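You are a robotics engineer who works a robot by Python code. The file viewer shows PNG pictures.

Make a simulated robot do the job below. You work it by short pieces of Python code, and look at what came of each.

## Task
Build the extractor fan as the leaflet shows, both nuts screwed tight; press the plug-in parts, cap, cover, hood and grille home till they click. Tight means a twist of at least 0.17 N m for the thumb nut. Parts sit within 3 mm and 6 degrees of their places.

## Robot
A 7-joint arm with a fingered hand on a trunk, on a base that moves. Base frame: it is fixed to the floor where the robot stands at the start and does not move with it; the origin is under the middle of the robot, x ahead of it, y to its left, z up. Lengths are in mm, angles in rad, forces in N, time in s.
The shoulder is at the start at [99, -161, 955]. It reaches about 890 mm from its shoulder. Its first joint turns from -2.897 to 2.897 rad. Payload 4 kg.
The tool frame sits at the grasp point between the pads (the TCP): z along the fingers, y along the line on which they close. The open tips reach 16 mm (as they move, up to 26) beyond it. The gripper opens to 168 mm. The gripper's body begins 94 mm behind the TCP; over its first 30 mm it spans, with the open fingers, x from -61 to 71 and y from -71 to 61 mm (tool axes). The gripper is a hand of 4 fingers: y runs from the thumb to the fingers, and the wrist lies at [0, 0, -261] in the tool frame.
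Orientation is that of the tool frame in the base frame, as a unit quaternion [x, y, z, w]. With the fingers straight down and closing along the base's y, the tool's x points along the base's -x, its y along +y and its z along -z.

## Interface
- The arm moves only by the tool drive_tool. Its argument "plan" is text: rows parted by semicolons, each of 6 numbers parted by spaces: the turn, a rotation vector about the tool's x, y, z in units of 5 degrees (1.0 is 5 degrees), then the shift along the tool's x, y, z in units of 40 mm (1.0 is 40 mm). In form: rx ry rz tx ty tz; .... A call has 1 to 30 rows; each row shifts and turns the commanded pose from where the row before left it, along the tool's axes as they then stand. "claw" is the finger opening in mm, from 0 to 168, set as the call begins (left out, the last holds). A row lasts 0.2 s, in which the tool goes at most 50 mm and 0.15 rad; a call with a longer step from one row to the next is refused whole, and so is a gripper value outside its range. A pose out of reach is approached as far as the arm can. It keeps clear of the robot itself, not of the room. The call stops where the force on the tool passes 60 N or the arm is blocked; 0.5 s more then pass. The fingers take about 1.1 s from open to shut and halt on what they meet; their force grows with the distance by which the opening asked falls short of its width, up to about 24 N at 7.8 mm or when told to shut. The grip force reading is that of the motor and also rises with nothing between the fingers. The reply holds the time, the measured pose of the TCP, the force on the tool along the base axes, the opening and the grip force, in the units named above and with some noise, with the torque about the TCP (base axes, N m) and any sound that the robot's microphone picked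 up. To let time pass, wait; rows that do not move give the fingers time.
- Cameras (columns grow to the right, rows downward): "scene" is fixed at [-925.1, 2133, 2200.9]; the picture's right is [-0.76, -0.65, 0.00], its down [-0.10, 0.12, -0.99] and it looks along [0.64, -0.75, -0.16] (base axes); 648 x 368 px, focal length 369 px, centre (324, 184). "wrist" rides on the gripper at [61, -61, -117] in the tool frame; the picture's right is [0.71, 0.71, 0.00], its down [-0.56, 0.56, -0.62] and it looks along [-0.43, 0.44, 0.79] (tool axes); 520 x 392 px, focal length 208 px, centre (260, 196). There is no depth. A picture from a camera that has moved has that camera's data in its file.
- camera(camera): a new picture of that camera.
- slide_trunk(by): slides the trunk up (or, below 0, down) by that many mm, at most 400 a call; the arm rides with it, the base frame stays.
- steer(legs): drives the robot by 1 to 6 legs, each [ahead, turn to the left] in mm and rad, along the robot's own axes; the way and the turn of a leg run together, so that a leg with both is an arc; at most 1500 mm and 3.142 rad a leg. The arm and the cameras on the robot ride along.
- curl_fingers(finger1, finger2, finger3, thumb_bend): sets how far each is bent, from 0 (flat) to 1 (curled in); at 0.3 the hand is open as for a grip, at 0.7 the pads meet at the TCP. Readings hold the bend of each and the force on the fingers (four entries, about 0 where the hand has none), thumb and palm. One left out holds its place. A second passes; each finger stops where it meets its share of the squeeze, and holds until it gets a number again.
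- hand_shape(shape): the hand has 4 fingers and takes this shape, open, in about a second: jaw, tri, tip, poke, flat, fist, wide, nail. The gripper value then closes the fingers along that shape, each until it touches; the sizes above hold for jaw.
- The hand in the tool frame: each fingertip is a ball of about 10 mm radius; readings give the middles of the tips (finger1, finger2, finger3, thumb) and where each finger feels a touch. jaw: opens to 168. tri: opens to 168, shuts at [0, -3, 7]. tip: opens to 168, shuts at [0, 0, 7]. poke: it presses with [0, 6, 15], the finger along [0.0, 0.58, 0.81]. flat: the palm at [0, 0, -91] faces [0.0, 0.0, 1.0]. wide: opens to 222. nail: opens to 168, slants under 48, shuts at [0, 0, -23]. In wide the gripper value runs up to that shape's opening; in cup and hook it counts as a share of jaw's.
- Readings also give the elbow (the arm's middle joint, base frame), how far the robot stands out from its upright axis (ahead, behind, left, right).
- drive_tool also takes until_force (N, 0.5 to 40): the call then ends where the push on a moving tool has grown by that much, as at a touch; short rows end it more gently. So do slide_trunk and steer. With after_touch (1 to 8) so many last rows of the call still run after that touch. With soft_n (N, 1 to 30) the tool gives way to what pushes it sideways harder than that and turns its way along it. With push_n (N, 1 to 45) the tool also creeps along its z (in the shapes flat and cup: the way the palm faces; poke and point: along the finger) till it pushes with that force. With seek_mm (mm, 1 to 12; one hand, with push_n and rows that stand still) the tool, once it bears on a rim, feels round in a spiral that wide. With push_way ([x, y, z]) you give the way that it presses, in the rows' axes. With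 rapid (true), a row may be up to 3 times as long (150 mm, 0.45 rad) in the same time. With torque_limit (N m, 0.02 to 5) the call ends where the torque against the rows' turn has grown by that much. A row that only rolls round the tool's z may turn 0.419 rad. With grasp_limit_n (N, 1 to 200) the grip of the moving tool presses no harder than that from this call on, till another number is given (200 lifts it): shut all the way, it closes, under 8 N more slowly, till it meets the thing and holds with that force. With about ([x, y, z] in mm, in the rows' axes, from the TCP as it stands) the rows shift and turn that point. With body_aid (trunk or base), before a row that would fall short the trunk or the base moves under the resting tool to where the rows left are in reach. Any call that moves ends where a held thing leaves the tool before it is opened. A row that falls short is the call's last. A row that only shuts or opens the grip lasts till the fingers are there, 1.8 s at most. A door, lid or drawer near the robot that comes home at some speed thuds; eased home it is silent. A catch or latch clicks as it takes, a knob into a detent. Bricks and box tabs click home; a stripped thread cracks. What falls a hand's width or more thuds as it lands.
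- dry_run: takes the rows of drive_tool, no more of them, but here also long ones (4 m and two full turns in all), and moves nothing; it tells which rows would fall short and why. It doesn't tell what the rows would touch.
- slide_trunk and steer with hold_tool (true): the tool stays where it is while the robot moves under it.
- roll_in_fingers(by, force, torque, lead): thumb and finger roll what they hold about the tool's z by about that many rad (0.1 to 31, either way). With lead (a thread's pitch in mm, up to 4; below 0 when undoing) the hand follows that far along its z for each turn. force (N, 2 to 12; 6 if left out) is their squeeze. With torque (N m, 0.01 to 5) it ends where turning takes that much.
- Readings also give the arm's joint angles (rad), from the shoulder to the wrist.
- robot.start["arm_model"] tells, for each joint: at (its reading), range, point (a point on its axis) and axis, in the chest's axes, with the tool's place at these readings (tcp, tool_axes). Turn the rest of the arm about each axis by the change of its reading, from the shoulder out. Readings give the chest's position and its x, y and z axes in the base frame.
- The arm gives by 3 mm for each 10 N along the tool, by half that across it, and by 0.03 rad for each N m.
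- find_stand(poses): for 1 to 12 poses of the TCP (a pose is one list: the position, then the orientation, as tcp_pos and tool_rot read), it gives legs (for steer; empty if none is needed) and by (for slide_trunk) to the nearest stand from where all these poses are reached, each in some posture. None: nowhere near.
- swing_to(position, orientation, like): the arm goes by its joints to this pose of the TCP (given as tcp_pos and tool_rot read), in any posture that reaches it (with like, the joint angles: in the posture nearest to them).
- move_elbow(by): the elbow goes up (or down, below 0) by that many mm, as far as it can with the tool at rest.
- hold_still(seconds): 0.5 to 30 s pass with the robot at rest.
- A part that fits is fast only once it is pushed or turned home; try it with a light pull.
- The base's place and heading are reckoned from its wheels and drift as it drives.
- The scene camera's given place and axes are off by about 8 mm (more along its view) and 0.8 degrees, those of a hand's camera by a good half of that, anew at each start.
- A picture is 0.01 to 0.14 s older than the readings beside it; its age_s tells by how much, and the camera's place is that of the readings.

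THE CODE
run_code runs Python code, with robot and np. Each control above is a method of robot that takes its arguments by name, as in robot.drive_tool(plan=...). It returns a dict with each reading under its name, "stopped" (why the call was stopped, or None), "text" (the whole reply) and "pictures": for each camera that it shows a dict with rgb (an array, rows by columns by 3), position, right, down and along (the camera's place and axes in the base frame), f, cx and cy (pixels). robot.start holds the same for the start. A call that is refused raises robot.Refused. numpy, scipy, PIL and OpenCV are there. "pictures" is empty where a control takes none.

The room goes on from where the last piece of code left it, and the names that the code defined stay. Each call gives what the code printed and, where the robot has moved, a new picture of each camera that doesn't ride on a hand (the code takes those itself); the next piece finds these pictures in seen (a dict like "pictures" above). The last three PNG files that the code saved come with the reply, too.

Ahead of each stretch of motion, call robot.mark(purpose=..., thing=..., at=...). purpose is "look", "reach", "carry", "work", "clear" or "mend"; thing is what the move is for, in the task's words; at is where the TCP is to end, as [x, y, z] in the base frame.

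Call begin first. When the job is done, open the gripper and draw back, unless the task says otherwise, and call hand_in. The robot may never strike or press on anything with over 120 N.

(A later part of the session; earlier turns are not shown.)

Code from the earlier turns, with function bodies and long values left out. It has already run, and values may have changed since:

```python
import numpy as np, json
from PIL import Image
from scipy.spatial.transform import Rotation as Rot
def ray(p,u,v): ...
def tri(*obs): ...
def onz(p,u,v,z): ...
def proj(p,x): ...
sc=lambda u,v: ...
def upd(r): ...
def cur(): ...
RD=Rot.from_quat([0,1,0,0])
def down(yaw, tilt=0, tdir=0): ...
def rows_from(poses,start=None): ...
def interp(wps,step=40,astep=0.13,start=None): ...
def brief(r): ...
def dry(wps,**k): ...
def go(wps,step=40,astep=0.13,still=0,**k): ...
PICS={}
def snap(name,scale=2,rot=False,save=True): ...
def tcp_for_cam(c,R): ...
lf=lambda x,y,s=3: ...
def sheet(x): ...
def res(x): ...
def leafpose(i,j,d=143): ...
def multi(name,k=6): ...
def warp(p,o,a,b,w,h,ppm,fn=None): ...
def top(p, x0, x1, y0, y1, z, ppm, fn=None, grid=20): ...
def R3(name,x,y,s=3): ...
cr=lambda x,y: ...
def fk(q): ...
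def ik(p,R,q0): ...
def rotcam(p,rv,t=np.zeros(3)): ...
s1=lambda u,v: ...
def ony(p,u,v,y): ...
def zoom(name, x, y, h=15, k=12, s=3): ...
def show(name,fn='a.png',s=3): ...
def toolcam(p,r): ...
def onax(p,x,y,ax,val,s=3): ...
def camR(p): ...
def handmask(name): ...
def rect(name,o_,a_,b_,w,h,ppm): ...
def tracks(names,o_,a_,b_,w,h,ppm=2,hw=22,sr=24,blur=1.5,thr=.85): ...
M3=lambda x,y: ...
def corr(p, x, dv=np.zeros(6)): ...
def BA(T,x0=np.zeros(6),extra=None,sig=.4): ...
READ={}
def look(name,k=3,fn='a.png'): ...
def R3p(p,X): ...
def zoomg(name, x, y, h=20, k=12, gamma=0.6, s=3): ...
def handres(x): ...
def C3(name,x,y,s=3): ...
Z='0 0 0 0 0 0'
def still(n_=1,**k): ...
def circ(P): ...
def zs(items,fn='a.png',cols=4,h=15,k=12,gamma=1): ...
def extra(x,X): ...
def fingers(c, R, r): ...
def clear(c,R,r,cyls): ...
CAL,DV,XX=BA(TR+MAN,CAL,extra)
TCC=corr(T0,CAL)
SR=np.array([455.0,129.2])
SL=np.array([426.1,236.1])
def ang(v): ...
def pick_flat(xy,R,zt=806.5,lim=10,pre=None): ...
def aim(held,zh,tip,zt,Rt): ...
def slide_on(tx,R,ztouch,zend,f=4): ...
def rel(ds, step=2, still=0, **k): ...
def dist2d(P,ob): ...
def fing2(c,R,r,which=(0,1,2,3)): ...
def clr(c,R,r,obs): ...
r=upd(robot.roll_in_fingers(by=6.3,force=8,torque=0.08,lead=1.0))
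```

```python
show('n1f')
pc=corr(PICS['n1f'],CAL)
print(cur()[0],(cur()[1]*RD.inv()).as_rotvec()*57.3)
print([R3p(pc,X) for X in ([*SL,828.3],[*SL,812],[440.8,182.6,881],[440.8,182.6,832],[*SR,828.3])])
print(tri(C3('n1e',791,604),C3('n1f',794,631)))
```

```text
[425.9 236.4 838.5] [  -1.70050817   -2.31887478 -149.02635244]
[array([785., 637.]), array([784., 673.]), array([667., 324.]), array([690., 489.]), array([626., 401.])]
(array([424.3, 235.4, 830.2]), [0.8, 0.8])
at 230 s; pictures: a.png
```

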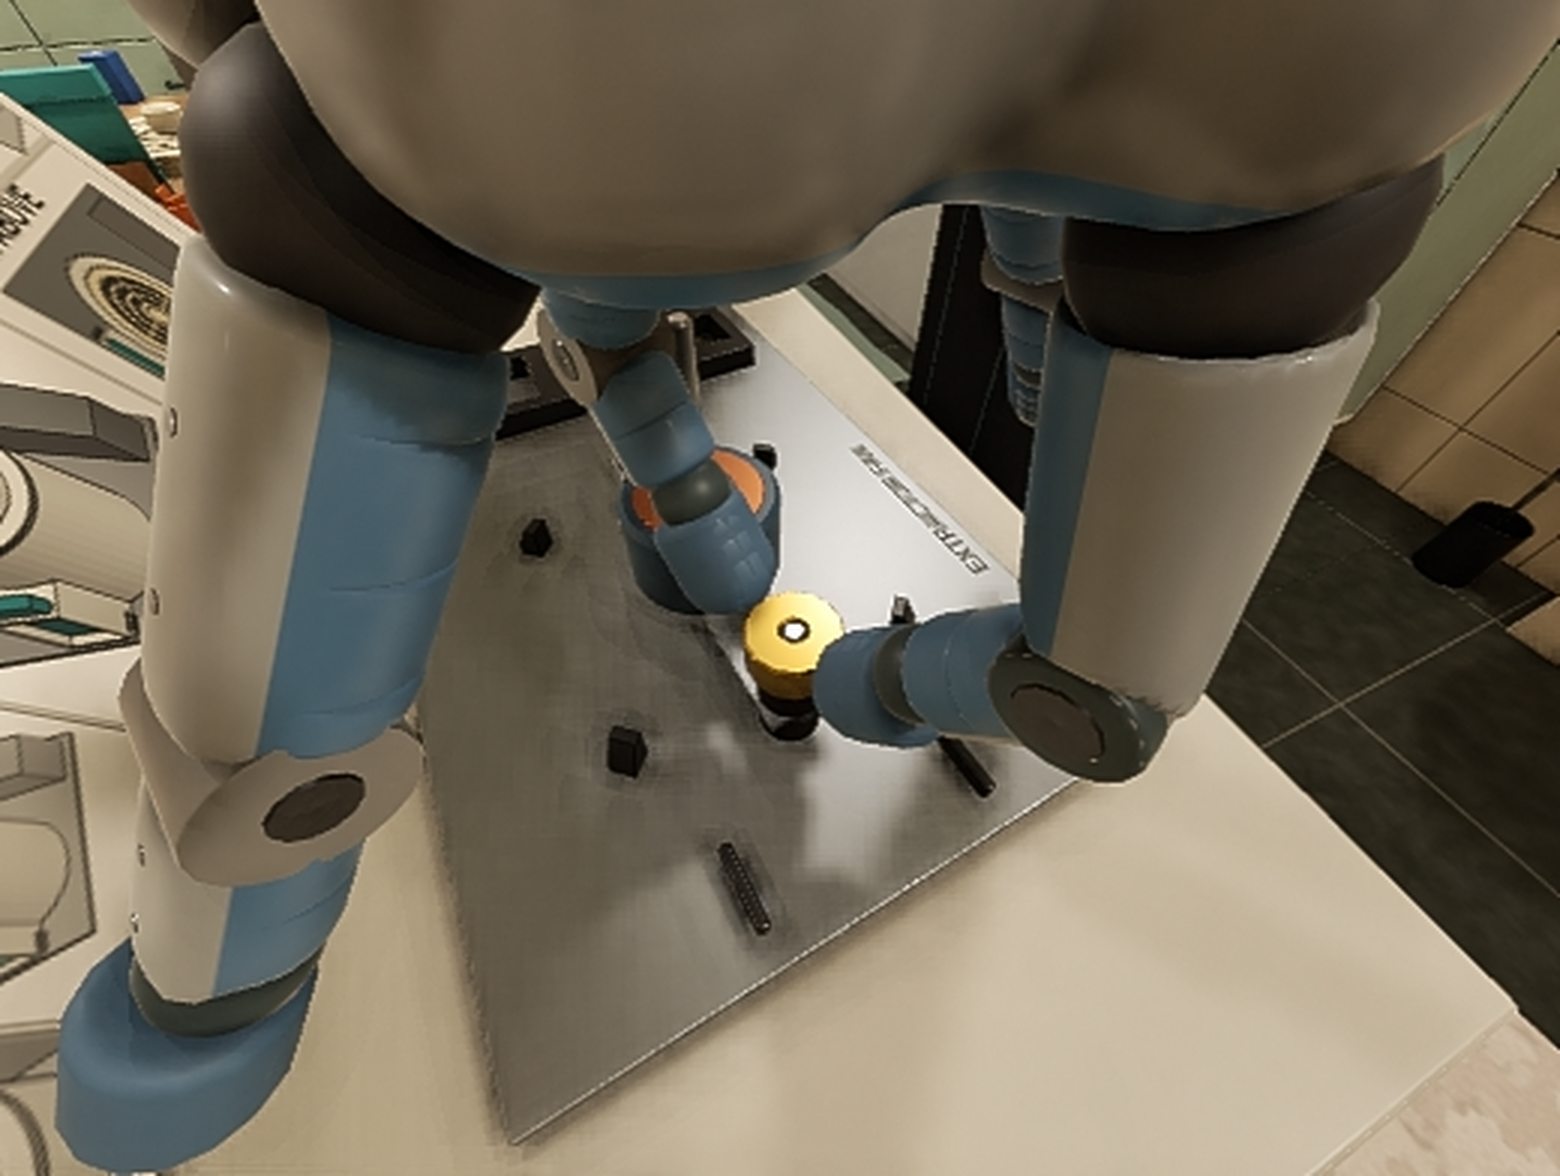

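```python
def yaw():
    R=cur()[1];v=R.apply([0,1,0]);return np.degrees(np.arctan2(-v[0],v[1]))
def roll(deg,step=12,dz=0,**k):
    # deg>0 clockwise from above
    m=int(np.ceil(abs(deg)/step));row='0 0 %.4f 0 0 %.4f'%(deg/m/5,dz/m/40)
    r=upd(robot.drive_tool(plan=';'.join([row]*m+[Z]*k.pop('still',0)),**k));brief(r);print('   yaw',round(yaw(),1));return r
NL=np.array([425.3,235.6])
robot.mark(purpose='work',thing='thumb nut',at=[425,236,829])
r=go([((*NL,838),down(-130)),((*NL,835),down(-70)),((*NL,829.5),down(-5))],astep=.14,claw=36,still=1)
print(yaw(),r['fingertips'])
p=look('n1g',3,None)
r=still(3,claw=0,grasp_limit_n=12)
p=look('n1h',3,None)
zs([('n1g',790,640),('n1h',790,640)],'a.png',cols=2,h=32,k=10,gamma=.7)
```

```text
{'stopped': None, 'time_s': 234.7, 'tcp_pos': [421.1, 235.4, 829.2], 'tool_rot': [0.04, 0.999, -0.001, 0.0], 'wrist_force': [-2.9, 2.2, 2.8], 'wrist_torque': [-0.08, -0.01, -0.16], 'opening': 36.3, 'grip_force': 0.0, 'finger forces': [0.0, 0.0, 0.1, 0.1, 5.2, 0.1]}
  >> touch: [-, -, -, [-6.2, -37.0, 1.6]]
-4.585805581826939 [[123.3, 0.5, -12.7], [0.3, 27.6, 6.1], [-124.2, -0.3, -12.5], [0.0, -24.8, 5.5]]
{'stopped': None, 'time_s': 236.5, 'tcp_pos': [424.3, 232.9, 827.3], 'tool_rot': [0.042, 0.999, 0.0, -0.001], 'wrist_force': [1.4, -0.7, 0.4], 'wrist_torque': [0.0, 0.01, 0.02], 'opening': 21.2, 'grip_force': 5.4, 'finger forces': [0.0, 4.1, 0.0, 0.0, 4.6, 0.1]}
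  >> mean force: [-0.54, 0.42, 0.81] | touch: [-, [1.3, 14.4, 5.9], -, [0.4, -10.9, 6.1]]
at 237 s; pictures: scene, a.png
```

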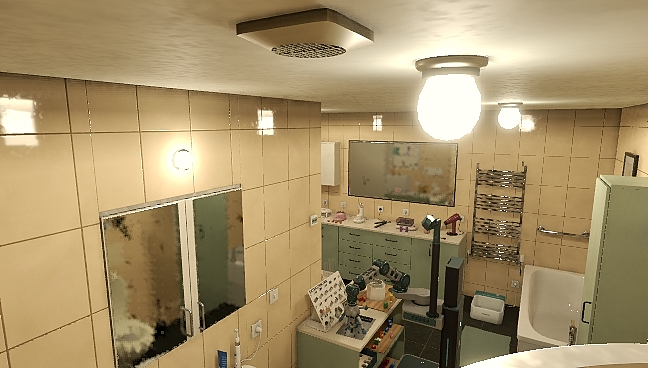

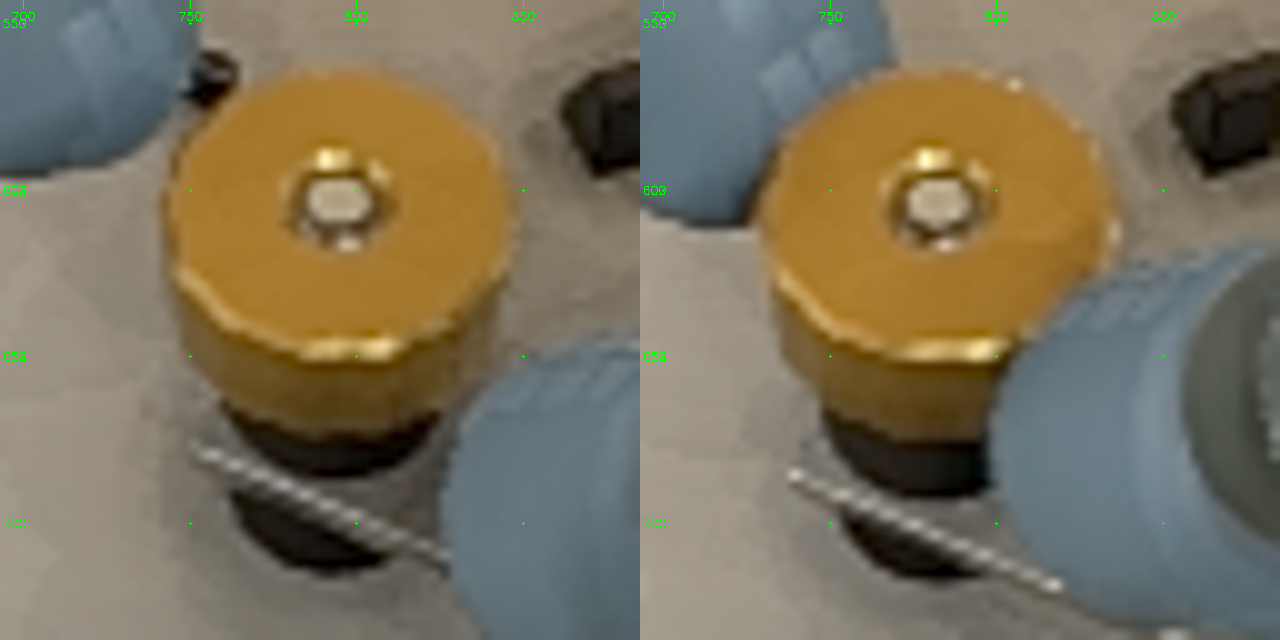

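```python
r=still(2)
r=roll(122,step=12,torque_limit=0.15,push_n=3)
p=look('n1i',3,None)
zs([('n1h',790,640),('n1i',790,640)],'a.png',cols=2,h=32,k=10,gamma=.7)
```

```text
{'stopped': None, 'time_s': 237.1, 'tcp_pos': [424.2, 233.0, 827.3], 'tool_rot': [0.042, 0.999, 0.0, -0.001], 'wrist_force': [1.3, -0.9, 0.3], 'wrist_torque': [0.0, -0.03, 0.01], 'opening': 21.2, 'grip_force': 5.4, 'finger forces': [0.0, 4.1, 0.1, 0.0, 4.8, 0.0]}
  >> mean force: [0.69, -0.88, -0.32] | touch: [-, [1.2, 14.1, 6.3], -, [-0.4, -11.2, 5.7]]
{'stopped': None, 'time_s': 239.8, 'tcp_pos': [422.9, 234.2, 825.6], 'tool_rot': [0.896, 0.445, 0.0, -0.001], 'wrist_force': [-1.8, 3.1, 3.2], 'wrist_torque': [0.03, 0.04, 0.05], 'opening': 21.2, 'grip_force': 12.2, 'finger forces': [0.1, 8.9, 0.0, 0.0, 12.5, 0.1]}
  >> touch: [-, [1.3, 13.1, 6.4], -, [-1.6, -12.2, 6.2]]
   yaw -127.2
at 240 s; pictures: scene, a.png
```

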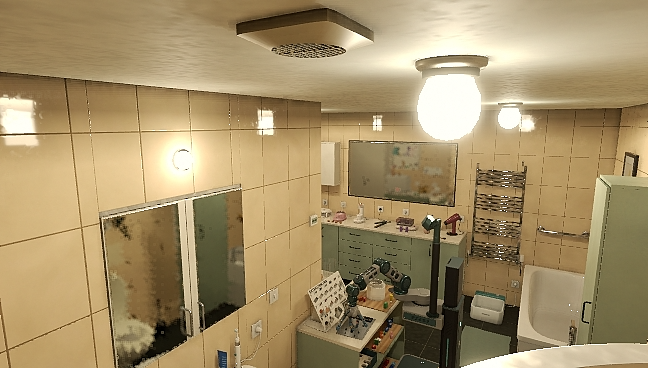

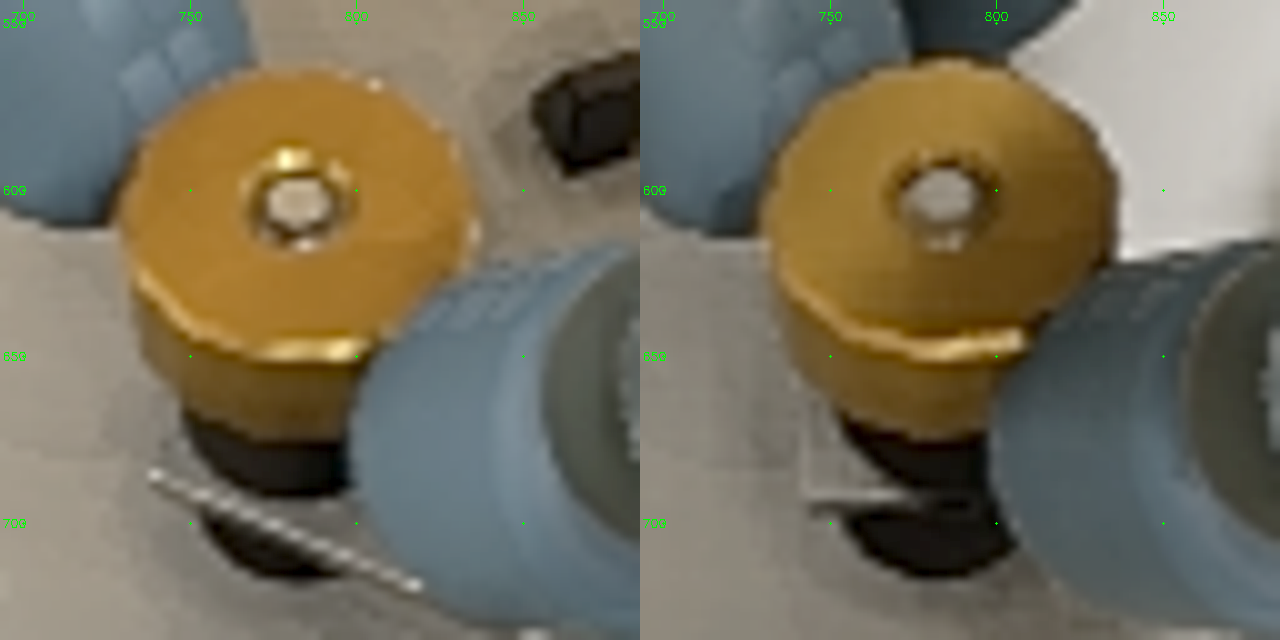

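```python
def back(y0,shift=(0,0,0),op=32):
    _,R=cur();deg=y0-yaw();m=int(np.ceil(abs(deg)/20));rows=[Z]
    for i in range(m):
        rows.append('0 0 %.4f %.4f %.4f %.4f'%(-deg/m/5,*(R.inv().apply(np.array(shift)/m)/40)));R=R*Rot.from_rotvec([0,0,-np.radians(deg/m)])
    r=upd(robot.drive_tool(plan=';'.join(rows),claw=op));brief(r);return r
def stroke(y0,y1,zt,xy=None,lim=12,tl=0.12,step=12,name=None):
    c,_=cur();sh=[0,0,zt-c[2]]
    if xy is not None: sh[:2]=0.6*(np.array(xy)-c[:2])
    r=back(y0,sh)
    if max(r['finger forces'])>2: raise RuntimeError('touch')
    r=still(2,claw=0,grasp_limit_n=lim)
    r=roll(yaw()-y1,step=step,dz=0.4,torque_limit=tl)
    if name: look(name,3,None)
    return r
r=stroke(-23,-127,829,(424.5,235.5),name='n1j')
if not r['stopped']: r=stroke(-23,-127,828.5,name='n1k')
zs([(k,790,640) for k in ('n1i','n1j','n1k') if k in PICS],'a.png',cols=3,h=26,k=10,gamma=.7)
```

```text
{'stopped': None, 'time_s': 242.2, 'tcp_pos': [427.0, 235.8, 827.6], 'tool_rot': [0.194, 0.981, 0.002, -0.002], 'wrist_force': [0.4, -0.5, 0.3], 'wrist_torque': [0.01, 0.0, -0.01], 'opening': 33.5, 'grip_force': 0.0, 'finger forces': [0.1, 0.0, 0.0, 0.0, 0.1, 0.0]}
{'stopped': None, 'time_s': 244.5, 'tcp_pos': [427.1, 236.0, 827.6], 'tool_rot': [0.199, 0.98, 0.0, -0.002], 'wrist_force': [0.5, -0.2, -0.5], 'wrist_torque': [0.0, 0.01, 0.05], 'opening': 23.0, 'grip_force': 11.6, 'finger forces': [0.0, 9.8, 0.0, 0.0, 10.0, 0.1]}
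  >> mean force: [0.2, 0.1, 0.09] | touch: [-, [0.0, 12.2, 6.1], -, [1.5, -12.4, 5.9]]
{'stopped': 'stopped in row 6: the torque grew by the amount asked; the commanded pose is now the measured one', 'time_s': 246.0, 'tcp_pos': [427.8, 234.0, 828.0], 'tool_rot': [0.587, 0.809, -0.001, -0.001], 'wrist_force': [1.2, -3.6, 0.4], 'wrist_torque': [0.0, -0.03, 0.0], 'opening': 21.4, 'grip_force': 11.9, 'finger forces': [0.1, 9.3, 0.0, 0.1, 9.2, 0.0]}
  >> touch: [-, [0.7, 7.8, 3.3], -, [1.0, -15.8, 6.1]]
   yaw -71.9
at 246 s; pictures: scene, a.png
```

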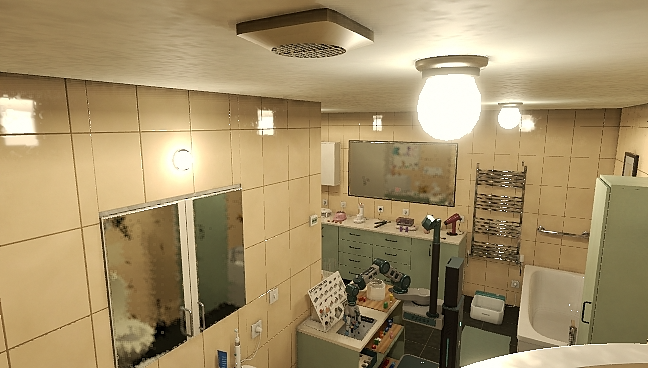

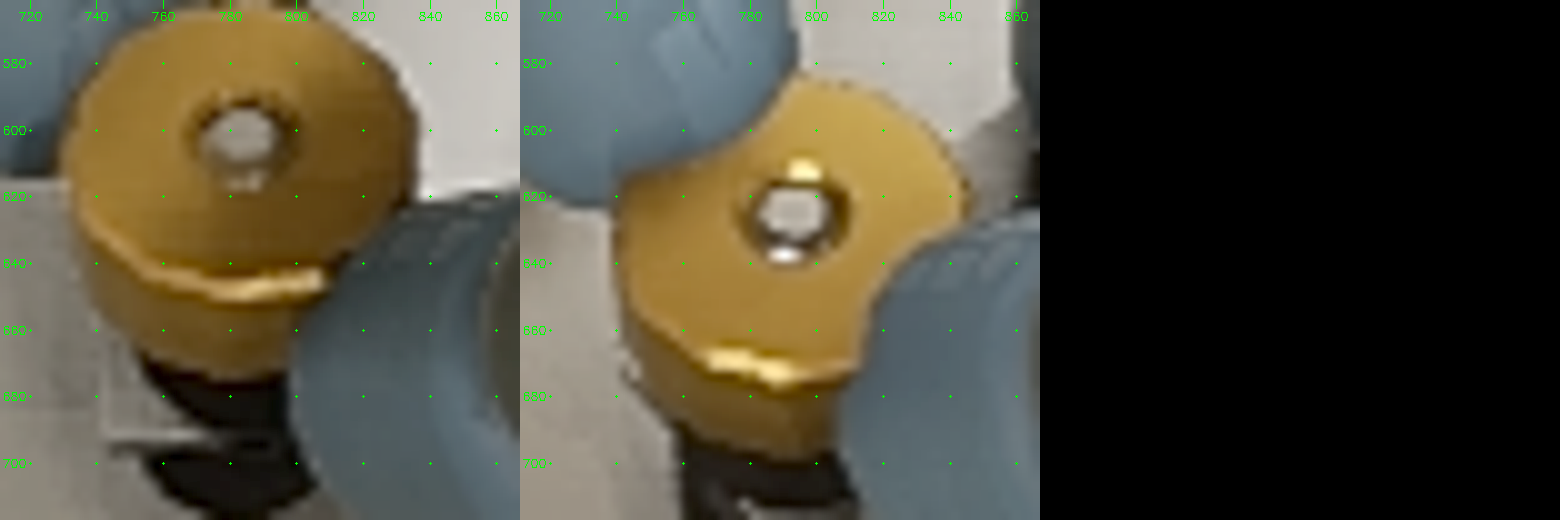

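```python
def studtop(name,guess=None):
    # centre of the stud tip from the picture is read by eye; here only the expected pixel
    c,R=cur();return R3p(TCC,[0,0,c[2]-828.3])
r=back(-24,(-2.7,1.1,0.5))
r=still(1)
p=look('n1k',3,None);print(studtop('n1k'))
zs([('n1k',790,630)],'a.png',cols=1,h=26,k=12,gamma=.7)
```

```text
{'stopped': None, 'time_s': 248.9, 'tcp_pos': [424.4, 234.1, 829.4], 'tool_rot': [0.205, 0.979, 0.001, -0.001], 'wrist_force': [0.9, 0.1, 0.3], 'wrist_torque': [-0.01, 0.02, 0.0], 'opening': 32.1, 'grip_force': 0.1, 'finger forces': [0.1, 0.0, 0.1, 0.1, 0.0, 0.0]}
{'stopped': None, 'time_s': 249.1, 'tcp_pos': [424.5, 234.2, 829.4], 'tool_rot': [0.207, 0.978, 0.001, -0.001], 'wrist_force': [-0.2, 0.2, -1.7], 'wrist_torque': [-0.04, -0.01, -0.02], 'opening': 32.1, 'grip_force': 0.1, 'finger forces': [0.0, 0.1, 0.1, 0.0, 0.0, 0.0]}
  >> mean force: [-0.24, -0.13, 0.68]
[788. 609.]
at 249 s; pictures: scene, a.png
```

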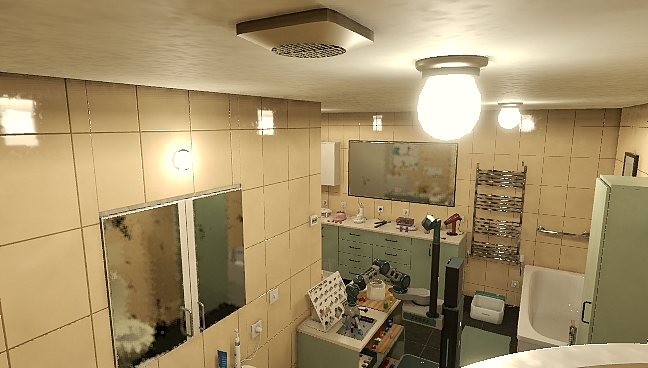

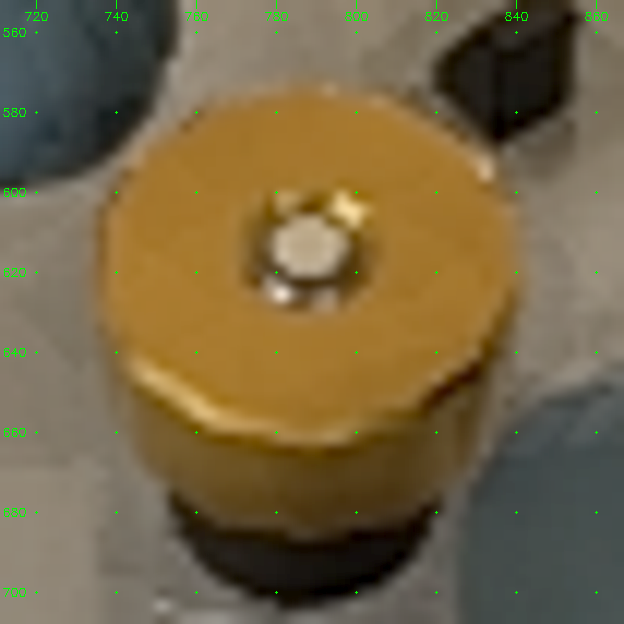

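```python
r=still(2,claw=0,grasp_limit_n=12)
r=roll(yaw()+127,step=12,dz=0.4,torque_limit=0.12)
look('n1l',3,None)
if not r['stopped']: r=stroke(-24,-127,cur()[0][2],name='n1m')
zs([(k,790,640) for k in ('n1k','n1l','n1m') if k in PICS],'a.png',cols=3,h=26,k=10,gamma=.7)
```

```text
{'stopped': None, 'time_s': 250.4, 'tcp_pos': [424.5, 234.3, 828.9], 'tool_rot': [0.208, 0.978, 0.001, -0.001], 'wrist_force': [0.5, 0.6, 0.2], 'wrist_torque': [0.03, 0.05, -0.05], 'opening': 21.5, 'grip_force': 12.0, 'finger forces': [0.0, 11.0, 0.1, 0.0, 10.7, 0.0]}
  >> mean force: [-0.06, 0.3, 0.2] | touch: [-, [0.6, 10.9, 6.2], -, [-1.0, -13.7, 5.9]]
{'stopped': None, 'time_s': 252.7, 'tcp_pos': [423.6, 233.6, 828.4], 'tool_rot': [0.896, 0.444, -0.003, 0.002], 'wrist_force': [-2.6, -2.6, -1.2], 'wrist_torque': [-0.05, 0.01, 0.02], 'opening': 21.4, 'grip_force': 12.7, 'finger forces': [0.1, 10.9, 0.0, 0.1, 10.5, 0.1]}
  >> touch: [-, [0.6, 10.8, 6.4], -, [0.5, -13.4, 5.5]]
   yaw -127.3
{'stopped': None, 'time_s': 255.9, 'tcp_pos': [424.3, 235.2, 830.1], 'tool_rot': [0.202, 0.979, 0.002, -0.001], 'wrist_force': [0.0, 0.5, 0.0], 'wrist_torque': [-0.02, -0.01, -0.01], 'opening': 31.5, 'grip_force': 0.0, 'finger forces': [0.0, 0.0, 0.0, 0.0, 0.0, 0.0]}
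{'stopped': None, 'time_s': 257.4, 'tcp_pos': [424.0, 235.0, 828.6], 'tool_rot': [0.206, 0.979, 0.0, 0.001], 'wrist_force': [1.5, -2.6, -0.1], 'wrist_torque': [0.0, -0.03, -0.02], 'opening': 20.1, 'grip_force': 11.9, 'finger forces': [0.0, 10.5, 0.0, 0.0, 12.6, 0.1]}
  >> mean force: [0.05, -1.37, 0.17] | touch: [-, [1.7, 12.3, 5.7], -, [1.6, -13.2, 7.1]]
{'stopped': 'stopped in row 6: the torque grew by the amount asked; the commanded pose is now the measured one', 'time_s': 259.1, 'tcp_pos': [425.3, 233.0, 831.1], 'tool_rot': [0.603, 0.798, 0.0, -0.001], 'wrist_force': [0.2, -3.3, 4.4], 'wrist_torque': [0.03, -0.05, 0.02], 'opening': 20.3, 'grip_force': 11.4, 'finger forces': [0.0, 12.5, 0.1, 0.1, 10.9, 0.1]}
  >> touch: [-, [0.9, 7.6, 4.3], -, [0.8, -16.8, 6.6]]
   yaw -74.2
at 259 s; pictures: scene, a.png
```

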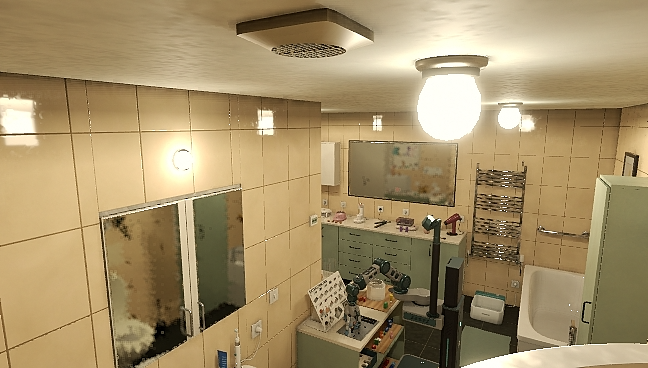

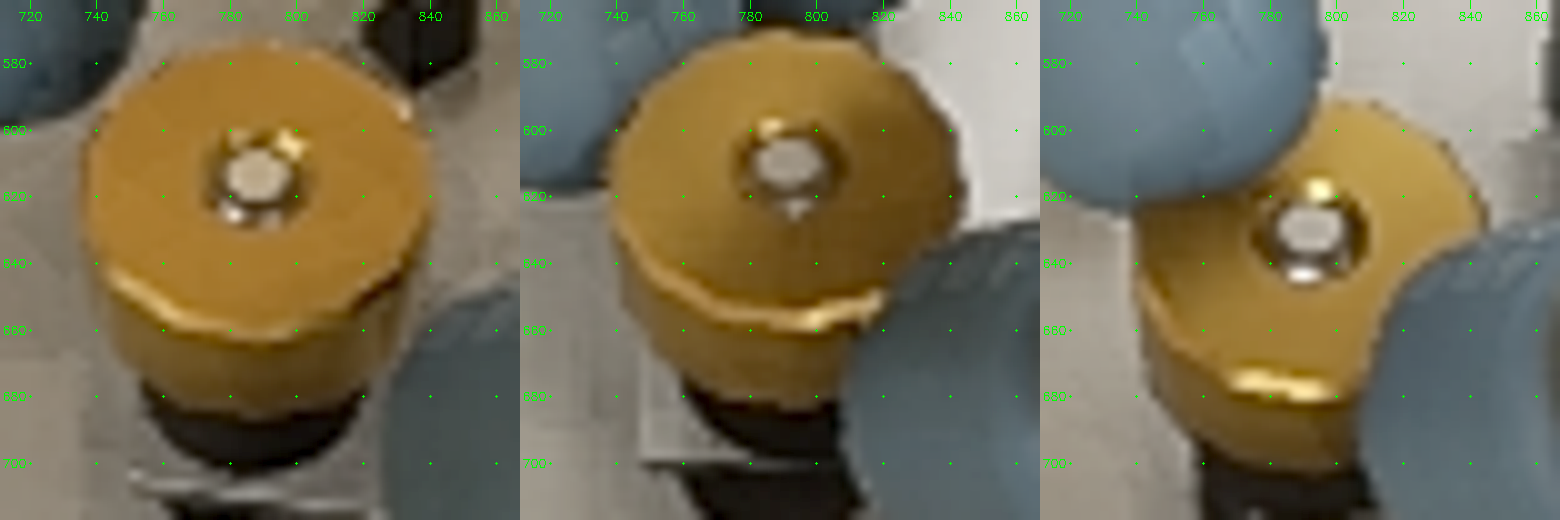

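```python
for k in ('n1h','n1i','n1j','n1k','n1l','n1m'):print(k,READ[k]['fingertips'],READ[k]['bend'],READ[k]['joint angles'],READ[k]['chest position'])
show('n1m')
q=robot.camera(camera='scene')['pictures']['scene']
Image.fromarray(q['rgb']).crop((325,280,385,340)).resize((960,960),Image.LANCZOS).save('b.png')
```

```text
n1h [[103.7, -0.2, 2.4], [0.2, 20.0, 6.4], [-106.0, -0.1, 0.8], [-0.2, -17.1, 5.9]] [0.22, 0.65, 0.2, 0.66] [-0.374, -0.826, 0.833, 1.19, -0.002, 1.121, -0.094] [136.8, -348.7, 1031.0]
n1i [[97.2, 0.6, 4.7], [-0.6, 18.7, 5.5], [-97.4, -0.3, 5.8], [-0.2, -17.1, 5.9]] [0.26, 0.66, 0.27, 0.65] [-0.559, -0.595, 0.75, 1.342, -0.002, 1.045, 1.995] [136.5, -348.6, 1031.0]
n1j [[97.1, -0.3, 4.5], [-0.4, 11.6, 2.7], [-97.7, 0.2, 4.9], [0.2, -18.7, 5.8]] [0.27, 0.7, 0.27, 0.65] [-0.485, -0.681, 0.778, 1.285, -0.003, 1.079, 1.042] [136.7, -349.0, 1030.7]
n1k [[123.6, 0.2, -12.4], [-0.3, 25.9, 7.0], [-123.8, -0.3, -12.7], [0.0, -24.8, 6.0]] [0.05, 0.62, 0.05, 0.62] [-0.44, -0.742, 0.801, 1.243, -0.005, 1.096, 0.222] [136.6, -349.0, 1030.5]
n1l [[97.3, 0.1, 5.0], [-0.4, 17.5, 6.1], [-97.4, -0.1, 5.3], [0.5, -20.8, 6.2]] [0.27, 0.66, 0.28, 0.64] [-0.585, -0.56, 0.74, 1.351, -0.005, 1.054, 1.988] [136.5, -349.0, 1030.0]
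n1m [[98.2, 0.0, 4.9], [-0.6, 10.8, 2.1], [-98.8, 0.1, 3.6], [0.2, -18.2, 6.4]] [0.27, 0.71, 0.26, 0.65] [-0.508, -0.654, 0.763, 1.302, -0.003, 1.075, 1.082] [136.8, -349.8, 1031.0]
at 259 s; pictures: a.png, b.png
```

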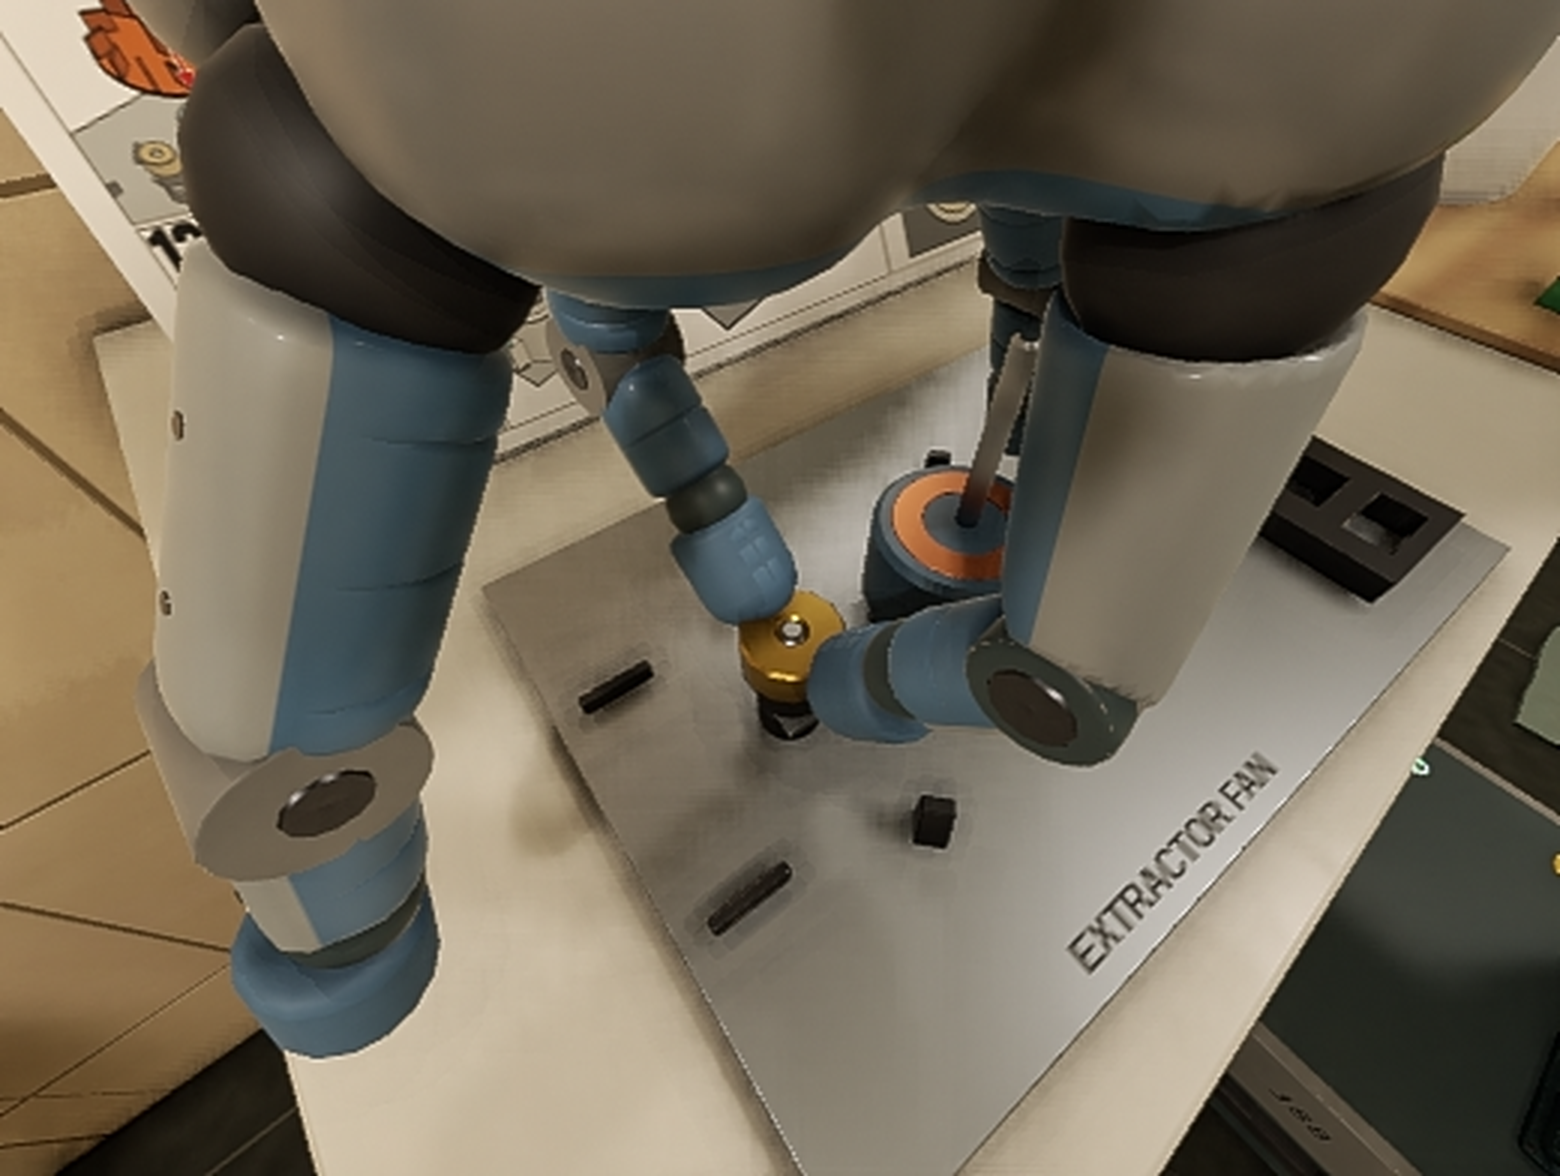

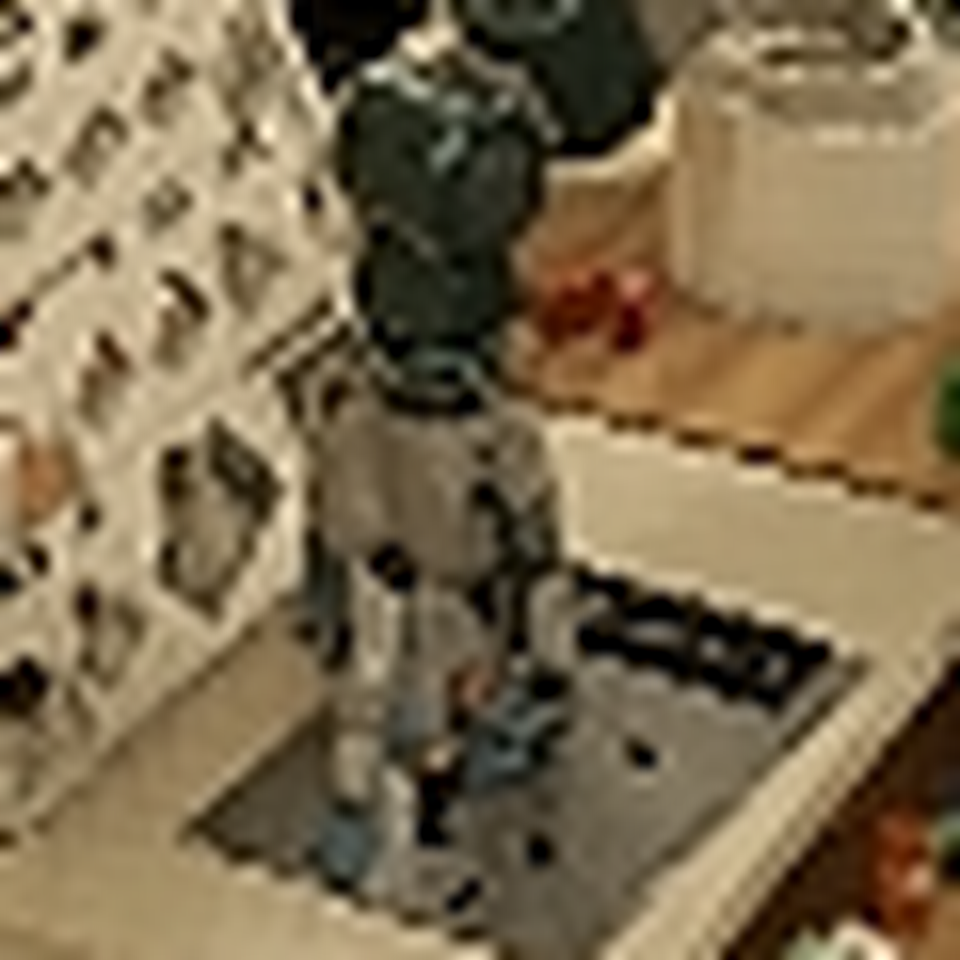

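```python
r=still(2,claw=32)
c,_=cur();goal=np.array([424.2,235.2,827.5]);d=goal-c;print(d)
def shrink(d,dead=1.0):
    d=np.array(d,float);nrm=np.linalg.norm(d[:2]);d[:2]*=max(nrm-dead,0)/max(nrm,1e-6);return d
r=back(-24,shrink(d,.6))
def pinch(b=0.74):
    r=upd(robot.curl_fingers(finger1=0.04,finger3=0.04,finger2=b,thumb_bend=b));brief(r);print('  ',r['fingertips']);return r
r=pinch()
```

```text
{'stopped': None, 'time_s': 261.4, 'tcp_pos': [425.5, 232.8, 831.5], 'tool_rot': [0.604, 0.797, 0.0, -0.001], 'wrist_force': [0.4, 0.9, 0.2], 'wrist_torque': [-0.02, 0.03, 0.04], 'opening': 32.5, 'grip_force': 0.2, 'finger forces': [0.1, 0.0, 0.1, 0.0, 0.1, 0.0]}
  >> mean force: [0.28, -0.39, 0.46]
[-1.3  2.4 -4. ]
{'stopped': None, 'time_s': 262.6, 'tcp_pos': [424.1, 237.2, 824.9], 'tool_rot': [0.21, 0.978, 0.0, -0.001], 'wrist_force': [-0.4, 0.2, 0.8], 'wrist_torque': [-0.01, -0.02, -0.03], 'opening': 32.6, 'grip_force': 0.0, 'finger forces': [0.0, 0.0, 0.0, 0.1, 0.8, 0.0]}
  >> touch: [-, -, -, [-8.2, -36.8, -2.0]]
{'stopped': None, 'time_s': 264.0, 'tcp_pos': [424.5, 237.0, 825.0], 'tool_rot': [0.214, 0.977, 0.0, -0.001], 'wrist_force': [0.7, 0.4, 1.1], 'wrist_torque': [-0.03, 0.0, -0.02], 'opening': 119.5, 'grip_force': 2.6, 'finger forces': [0.0, 2.7, 0.0, 0.0, 2.1, 0.1]}
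  >> mean force: [-0.53, -0.47, 0.63] | touch: [-, [1.5, 9.3, 7.3], -, [0.9, -15.6, 8.6]]
   [[129.9, -0.7, -18.3], [0.6, 17.7, 7.1], [-130.4, 0.2, -19.2], [-0.2, -22.8, 8.0]]
at 264 s; pictures: scene
```

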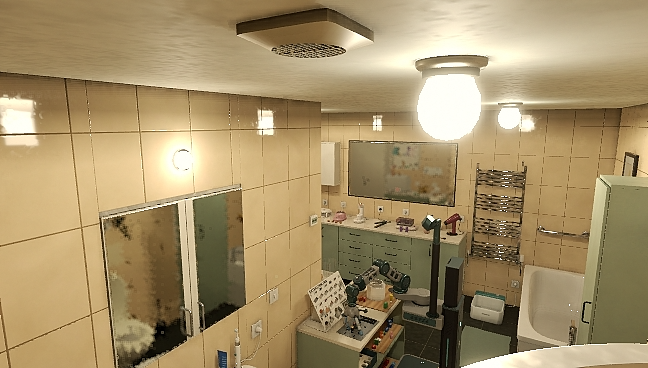

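```python
r=rel([(-0.5,-1.2,1.5,3)],claw=30,still=1)
r=pinch(0.8)
r=roll(yaw()+127,step=12,dz=0.4,torque_limit=0.12);print(r['fingertips'])
look('n1n',3,None)
zs([(k,790,640) for k in ('n1l','n1n') if k in PICS],'a.png',cols=2,h=26,k=10,gamma=.7)
```

```text
{'stopped': None, 'time_s': 264.9, 'tcp_pos': [423.1, 236.5, 826.7], 'tool_rot': [0.214, 0.977, 0.0, -0.001], 'wrist_force': [-0.8, 1.5, 1.2], 'wrist_torque': [-0.01, 0.02, -0.03], 'opening': 32.5, 'grip_force': 0.1, 'finger forces': [0.1, 0.1, 0.1, 0.0, 2.5, 0.0]}
  >> touch: [-, -, -, [-8.1, -37.2, -0.3]]
{'stopped': None, 'time_s': 266.2, 'tcp_pos': [424.3, 236.5, 825.3], 'tool_rot': [0.214, 0.977, -0.001, -0.001], 'wrist_force': [0.5, 1.5, 0.1], 'wrist_torque': [-0.01, 0.01, 0.02], 'opening': 119.6, 'grip_force': 2.7, 'finger forces': [0.1, 3.7, 0.1, 0.0, 2.1, 0.0]}
  >> mean force: [-0.35, 2.02, 0.18] | touch: [-, [0.4, 10.0, 4.4], -, [2.6, -13.8, 8.9]]
   [[129.5, 0.0, -18.9], [-0.3, 18.1, 4.0], [-122.6, -0.1, -11.8], [-0.8, -21.6, 8.9]]
{'stopped': None, 'time_s': 268.4, 'tcp_pos': [422.2, 233.8, 825.4], 'tool_rot': [0.896, 0.444, -0.001, 0.001], 'wrist_force': [-2.1, -2.5, -0.3], 'wrist_torque': [-0.01, 0.01, 0.05], 'opening': 120.2, 'grip_force': 2.8, 'finger forces': [0.1, 3.2, 0.0, 0.1, 3.4, 0.1]}
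  >> touch: [-, [-1.0, 10.3, 3.4], -, [0.9, -14.8, 9.9]]
   yaw -127.3
[[129.5, 0.0, -18.9], [0.6, 16.5, 4.1], [-122.6, -0.1, -11.8], [-0.6, -22.6, 9.7]]
at 268 s; pictures: scene, a.png
```

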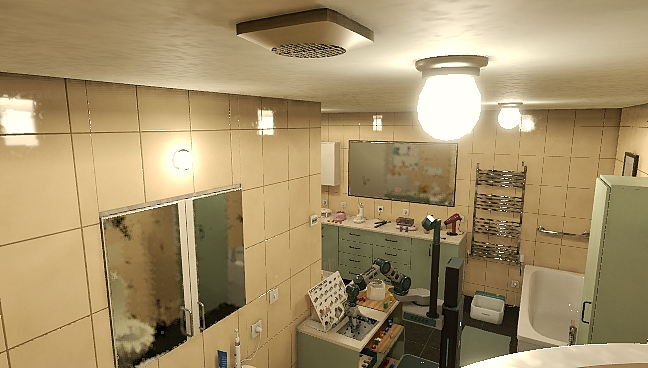

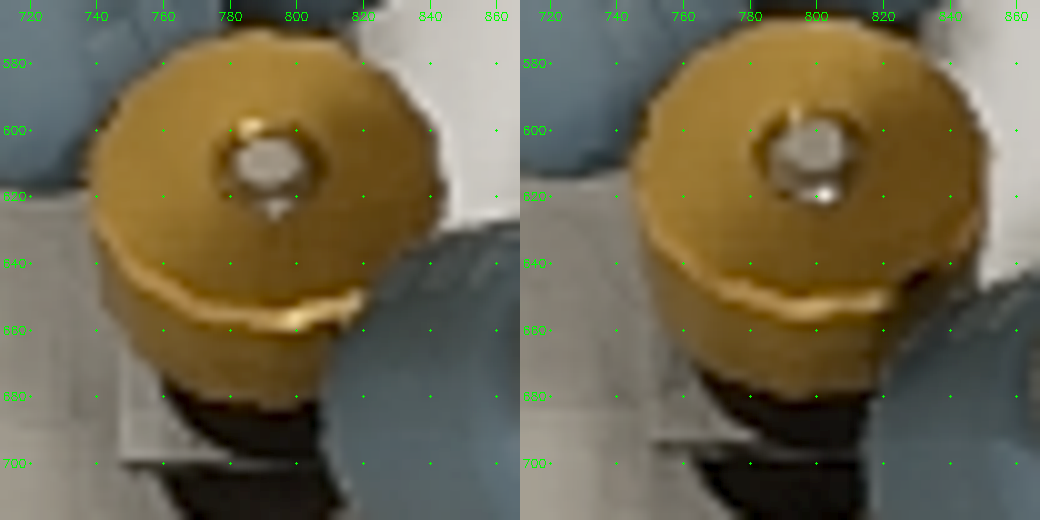

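```python
def stroke2(y0,y1,goal,lim=12,tl=0.12,step=12,name=None):
    c,_=cur();d=shrink(np.array(goal)-c,1.2);d[2]=np.sign(d[2])*max(abs(d[2])-1,0)
    r=back(y0,d)
    if max(r['finger forces'])>3: raise RuntimeError('touch')
    r=still(2,claw=0,grasp_limit_n=lim)
    r=upd(robot.curl_fingers(finger1=0.0,finger3=0.0));brief(r);print('  ',r['fingertips'])
    if abs(r['fingertips'][2][0])<120: raise RuntimeError('finger 3 not spread')
    r=roll(yaw()-y1,step=step,dz=0.3,torque_limit=tl)
    if name: look(name,3,None)
    return r
r=stroke2(-28,-126,(423.8,235,827.5),name='n1o')
zs([(k,790,640) for k in ('n1n','n1o') if k in PICS],'a.png',cols=2,h=26,k=10,gamma=.7)
```

```text
{'stopped': None, 'time_s': 270.7, 'tcp_pos': [424.8, 235.0, 827.0], 'tool_rot': [0.237, 0.972, -0.002, -0.001], 'wrist_force': [-0.7, -0.2, 0.4], 'wrist_torque': [0.02, -0.04, 0.05], 'opening': 31.5, 'grip_force': 0.0, 'finger forces': [0.1, 0.0, 0.1, 0.1, 0.0, 0.0]}
{'stopped': None, 'time_s': 272.4, 'tcp_pos': [424.4, 234.3, 825.8], 'tool_rot': [0.24, 0.971, -0.002, 0.001], 'wrist_force': [-0.7, -2.3, 0.6], 'wrist_torque': [0.01, -0.01, 0.01], 'opening': 20.0, 'grip_force': 12.1, 'finger forces': [0.0, 10.4, 0.1, 0.1, 12.5, 0.1]}
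  >> mean force: [-0.13, -1.26, 0.18] | touch: [-, [0.9, 11.0, 5.9], -, [1.8, -14.3, 6.6]]
{'stopped': None, 'time_s': 273.3, 'tcp_pos': [424.4, 234.4, 825.8], 'tool_rot': [0.24, 0.971, -0.002, 0.001], 'wrist_force': [0.0, -1.5, 0.0], 'wrist_torque': [-0.01, 0.0, 0.02], 'opening': 107.5, 'grip_force': 11.1, 'finger forces': [0.0, 10.1, 0.1, 0.0, 12.2, 0.0]}
  >> mean force: [0.16, -2.4, 0.14] | touch: [-, [1.6, 9.7, 5.7], -, [1.4, -14.3, 6.3]]
   [[119.6, -0.3, -8.9], [-0.7, 17.6, 6.4], [-113.4, 0.3, -2.6], [0.5, -19.5, 5.6]]
Traceback (most recent call last):
  File "code77", line 12, in <module>
    r=stroke2(-28,-126,(423.8,235,827.5),name='n1o')
  File "code77", line 8, in stroke2
    if abs(r['fingertips'][2][0])<120: raise RuntimeError('finger 3 not spread')
                                       ^^^^^^^^^^^^^^^^^^^^^^^^^^^^^^^^^^^^^^^^^
RuntimeError: finger 3 not spread
at 273 s; pictures: scene
```

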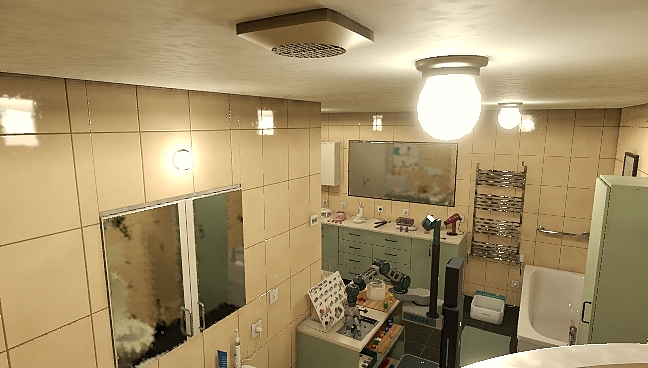

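```python
r=still(3);print(r['fingertips'],r['bend'])
```

```text
{'stopped': None, 'time_s': 274.0, 'tcp_pos': [424.4, 234.4, 825.8], 'tool_rot': [0.24, 0.971, -0.002, 0.001], 'wrist_force': [-1.1, -2.7, 0.7], 'wrist_torque': [-0.01, 0.01, 0.03], 'opening': 109.7, 'grip_force': 11.1, 'finger forces': [0.0, 10.1, 0.0, 0.0, 12.2, 0.0]}
  >> mean force: [0.42, -2.21, 0.25] | touch: [-, [1.3, 9.9, 6.2], -, [0.6, -13.8, 5.6]]
[[122.3, 0.0, -11.6], [-0.7, 17.6, 6.4], [-113.7, 0.1, -4.6], [0.5, -19.5, 5.6]] [0.06, 0.67, 0.13, 0.65]
at 274 s; pictures: scene
```

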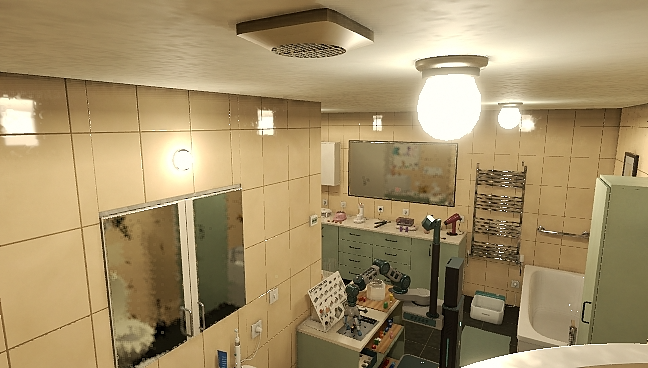

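```python
def settle(lim=12):
    r=still(3,claw=0,grasp_limit_n=lim)
    for _ in range(4):
        if abs(r['fingertips'][2][0])<99.5 and r['grip_force']>.75*lim:break
        r=still(3)
    print('  ',r['fingertips']);return r
r=settle()
assert abs(r['fingertips'][2][0])<99.5
r=roll(yaw()+126,step=12,dz=0.0,torque_limit=0.12)
look('n1o',3,None)
zs([(k,790,640) for k in ('n1n','n1o') if k in PICS],'a.png',cols=2,h=26,k=10,gamma=.7)
```

```text
{'stopped': None, 'time_s': 275.1, 'tcp_pos': [424.5, 234.5, 826.0], 'tool_rot': [0.24, 0.971, -0.002, 0.001], 'wrist_force': [-0.1, -2.6, -1.0], 'wrist_torque': [-0.01, -0.02, 0.03], 'opening': 19.8, 'grip_force': 12.3, 'finger forces': [0.1, 10.4, 0.0, 0.1, 12.1, 0.1]}
  >> mean force: [0.45, -2.19, 0.07] | touch: [-, [1.4, 9.7, 5.4], -, [2.2, -13.7, 6.3]]
{'stopped': None, 'time_s': 276.2, 'tcp_pos': [424.5, 234.5, 826.0], 'tool_rot': [0.24, 0.971, -0.002, 0.001], 'wrist_force': [1.2, -2.8, 0.3], 'wrist_torque': [0.0, -0.01, 0.05], 'opening': 19.8, 'grip_force': 12.0, 'finger forces': [0.0, 10.4, 0.0, 0.0, 12.1, 0.1]}
  >> mean force: [0.62, -2.13, -0.04] | touch: [-, [1.3, 10.4, 5.9], -, [2.2, -14.5, 5.6]]
   [[101.1, 0.1, 3.1], [-0.7, 17.6, 6.4], [-96.9, 0.0, 5.0], [0.5, -19.5, 5.6]]
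{'stopped': 'stopped in row 7: the torque grew by the amount asked; the commanded pose is now the measured one', 'time_s': 277.9, 'tcp_pos': [423.5, 234.5, 826.5], 'tool_rot': [0.644, 0.765, -0.004, 0.002], 'wrist_force': [-1.2, -2.5, 1.7], 'wrist_torque': [0.0, 0.0, -0.01], 'opening': 21.3, 'grip_force': 11.8, 'finger forces': [0.0, 11.5, 0.1, 0.0, 13.0, 0.1]}
  >> touch: [-, [-0.3, 9.2, 5.0], -, [0.0, -14.9, 6.9]]
   yaw -80.2
at 278 s; pictures: scene, a.png
```

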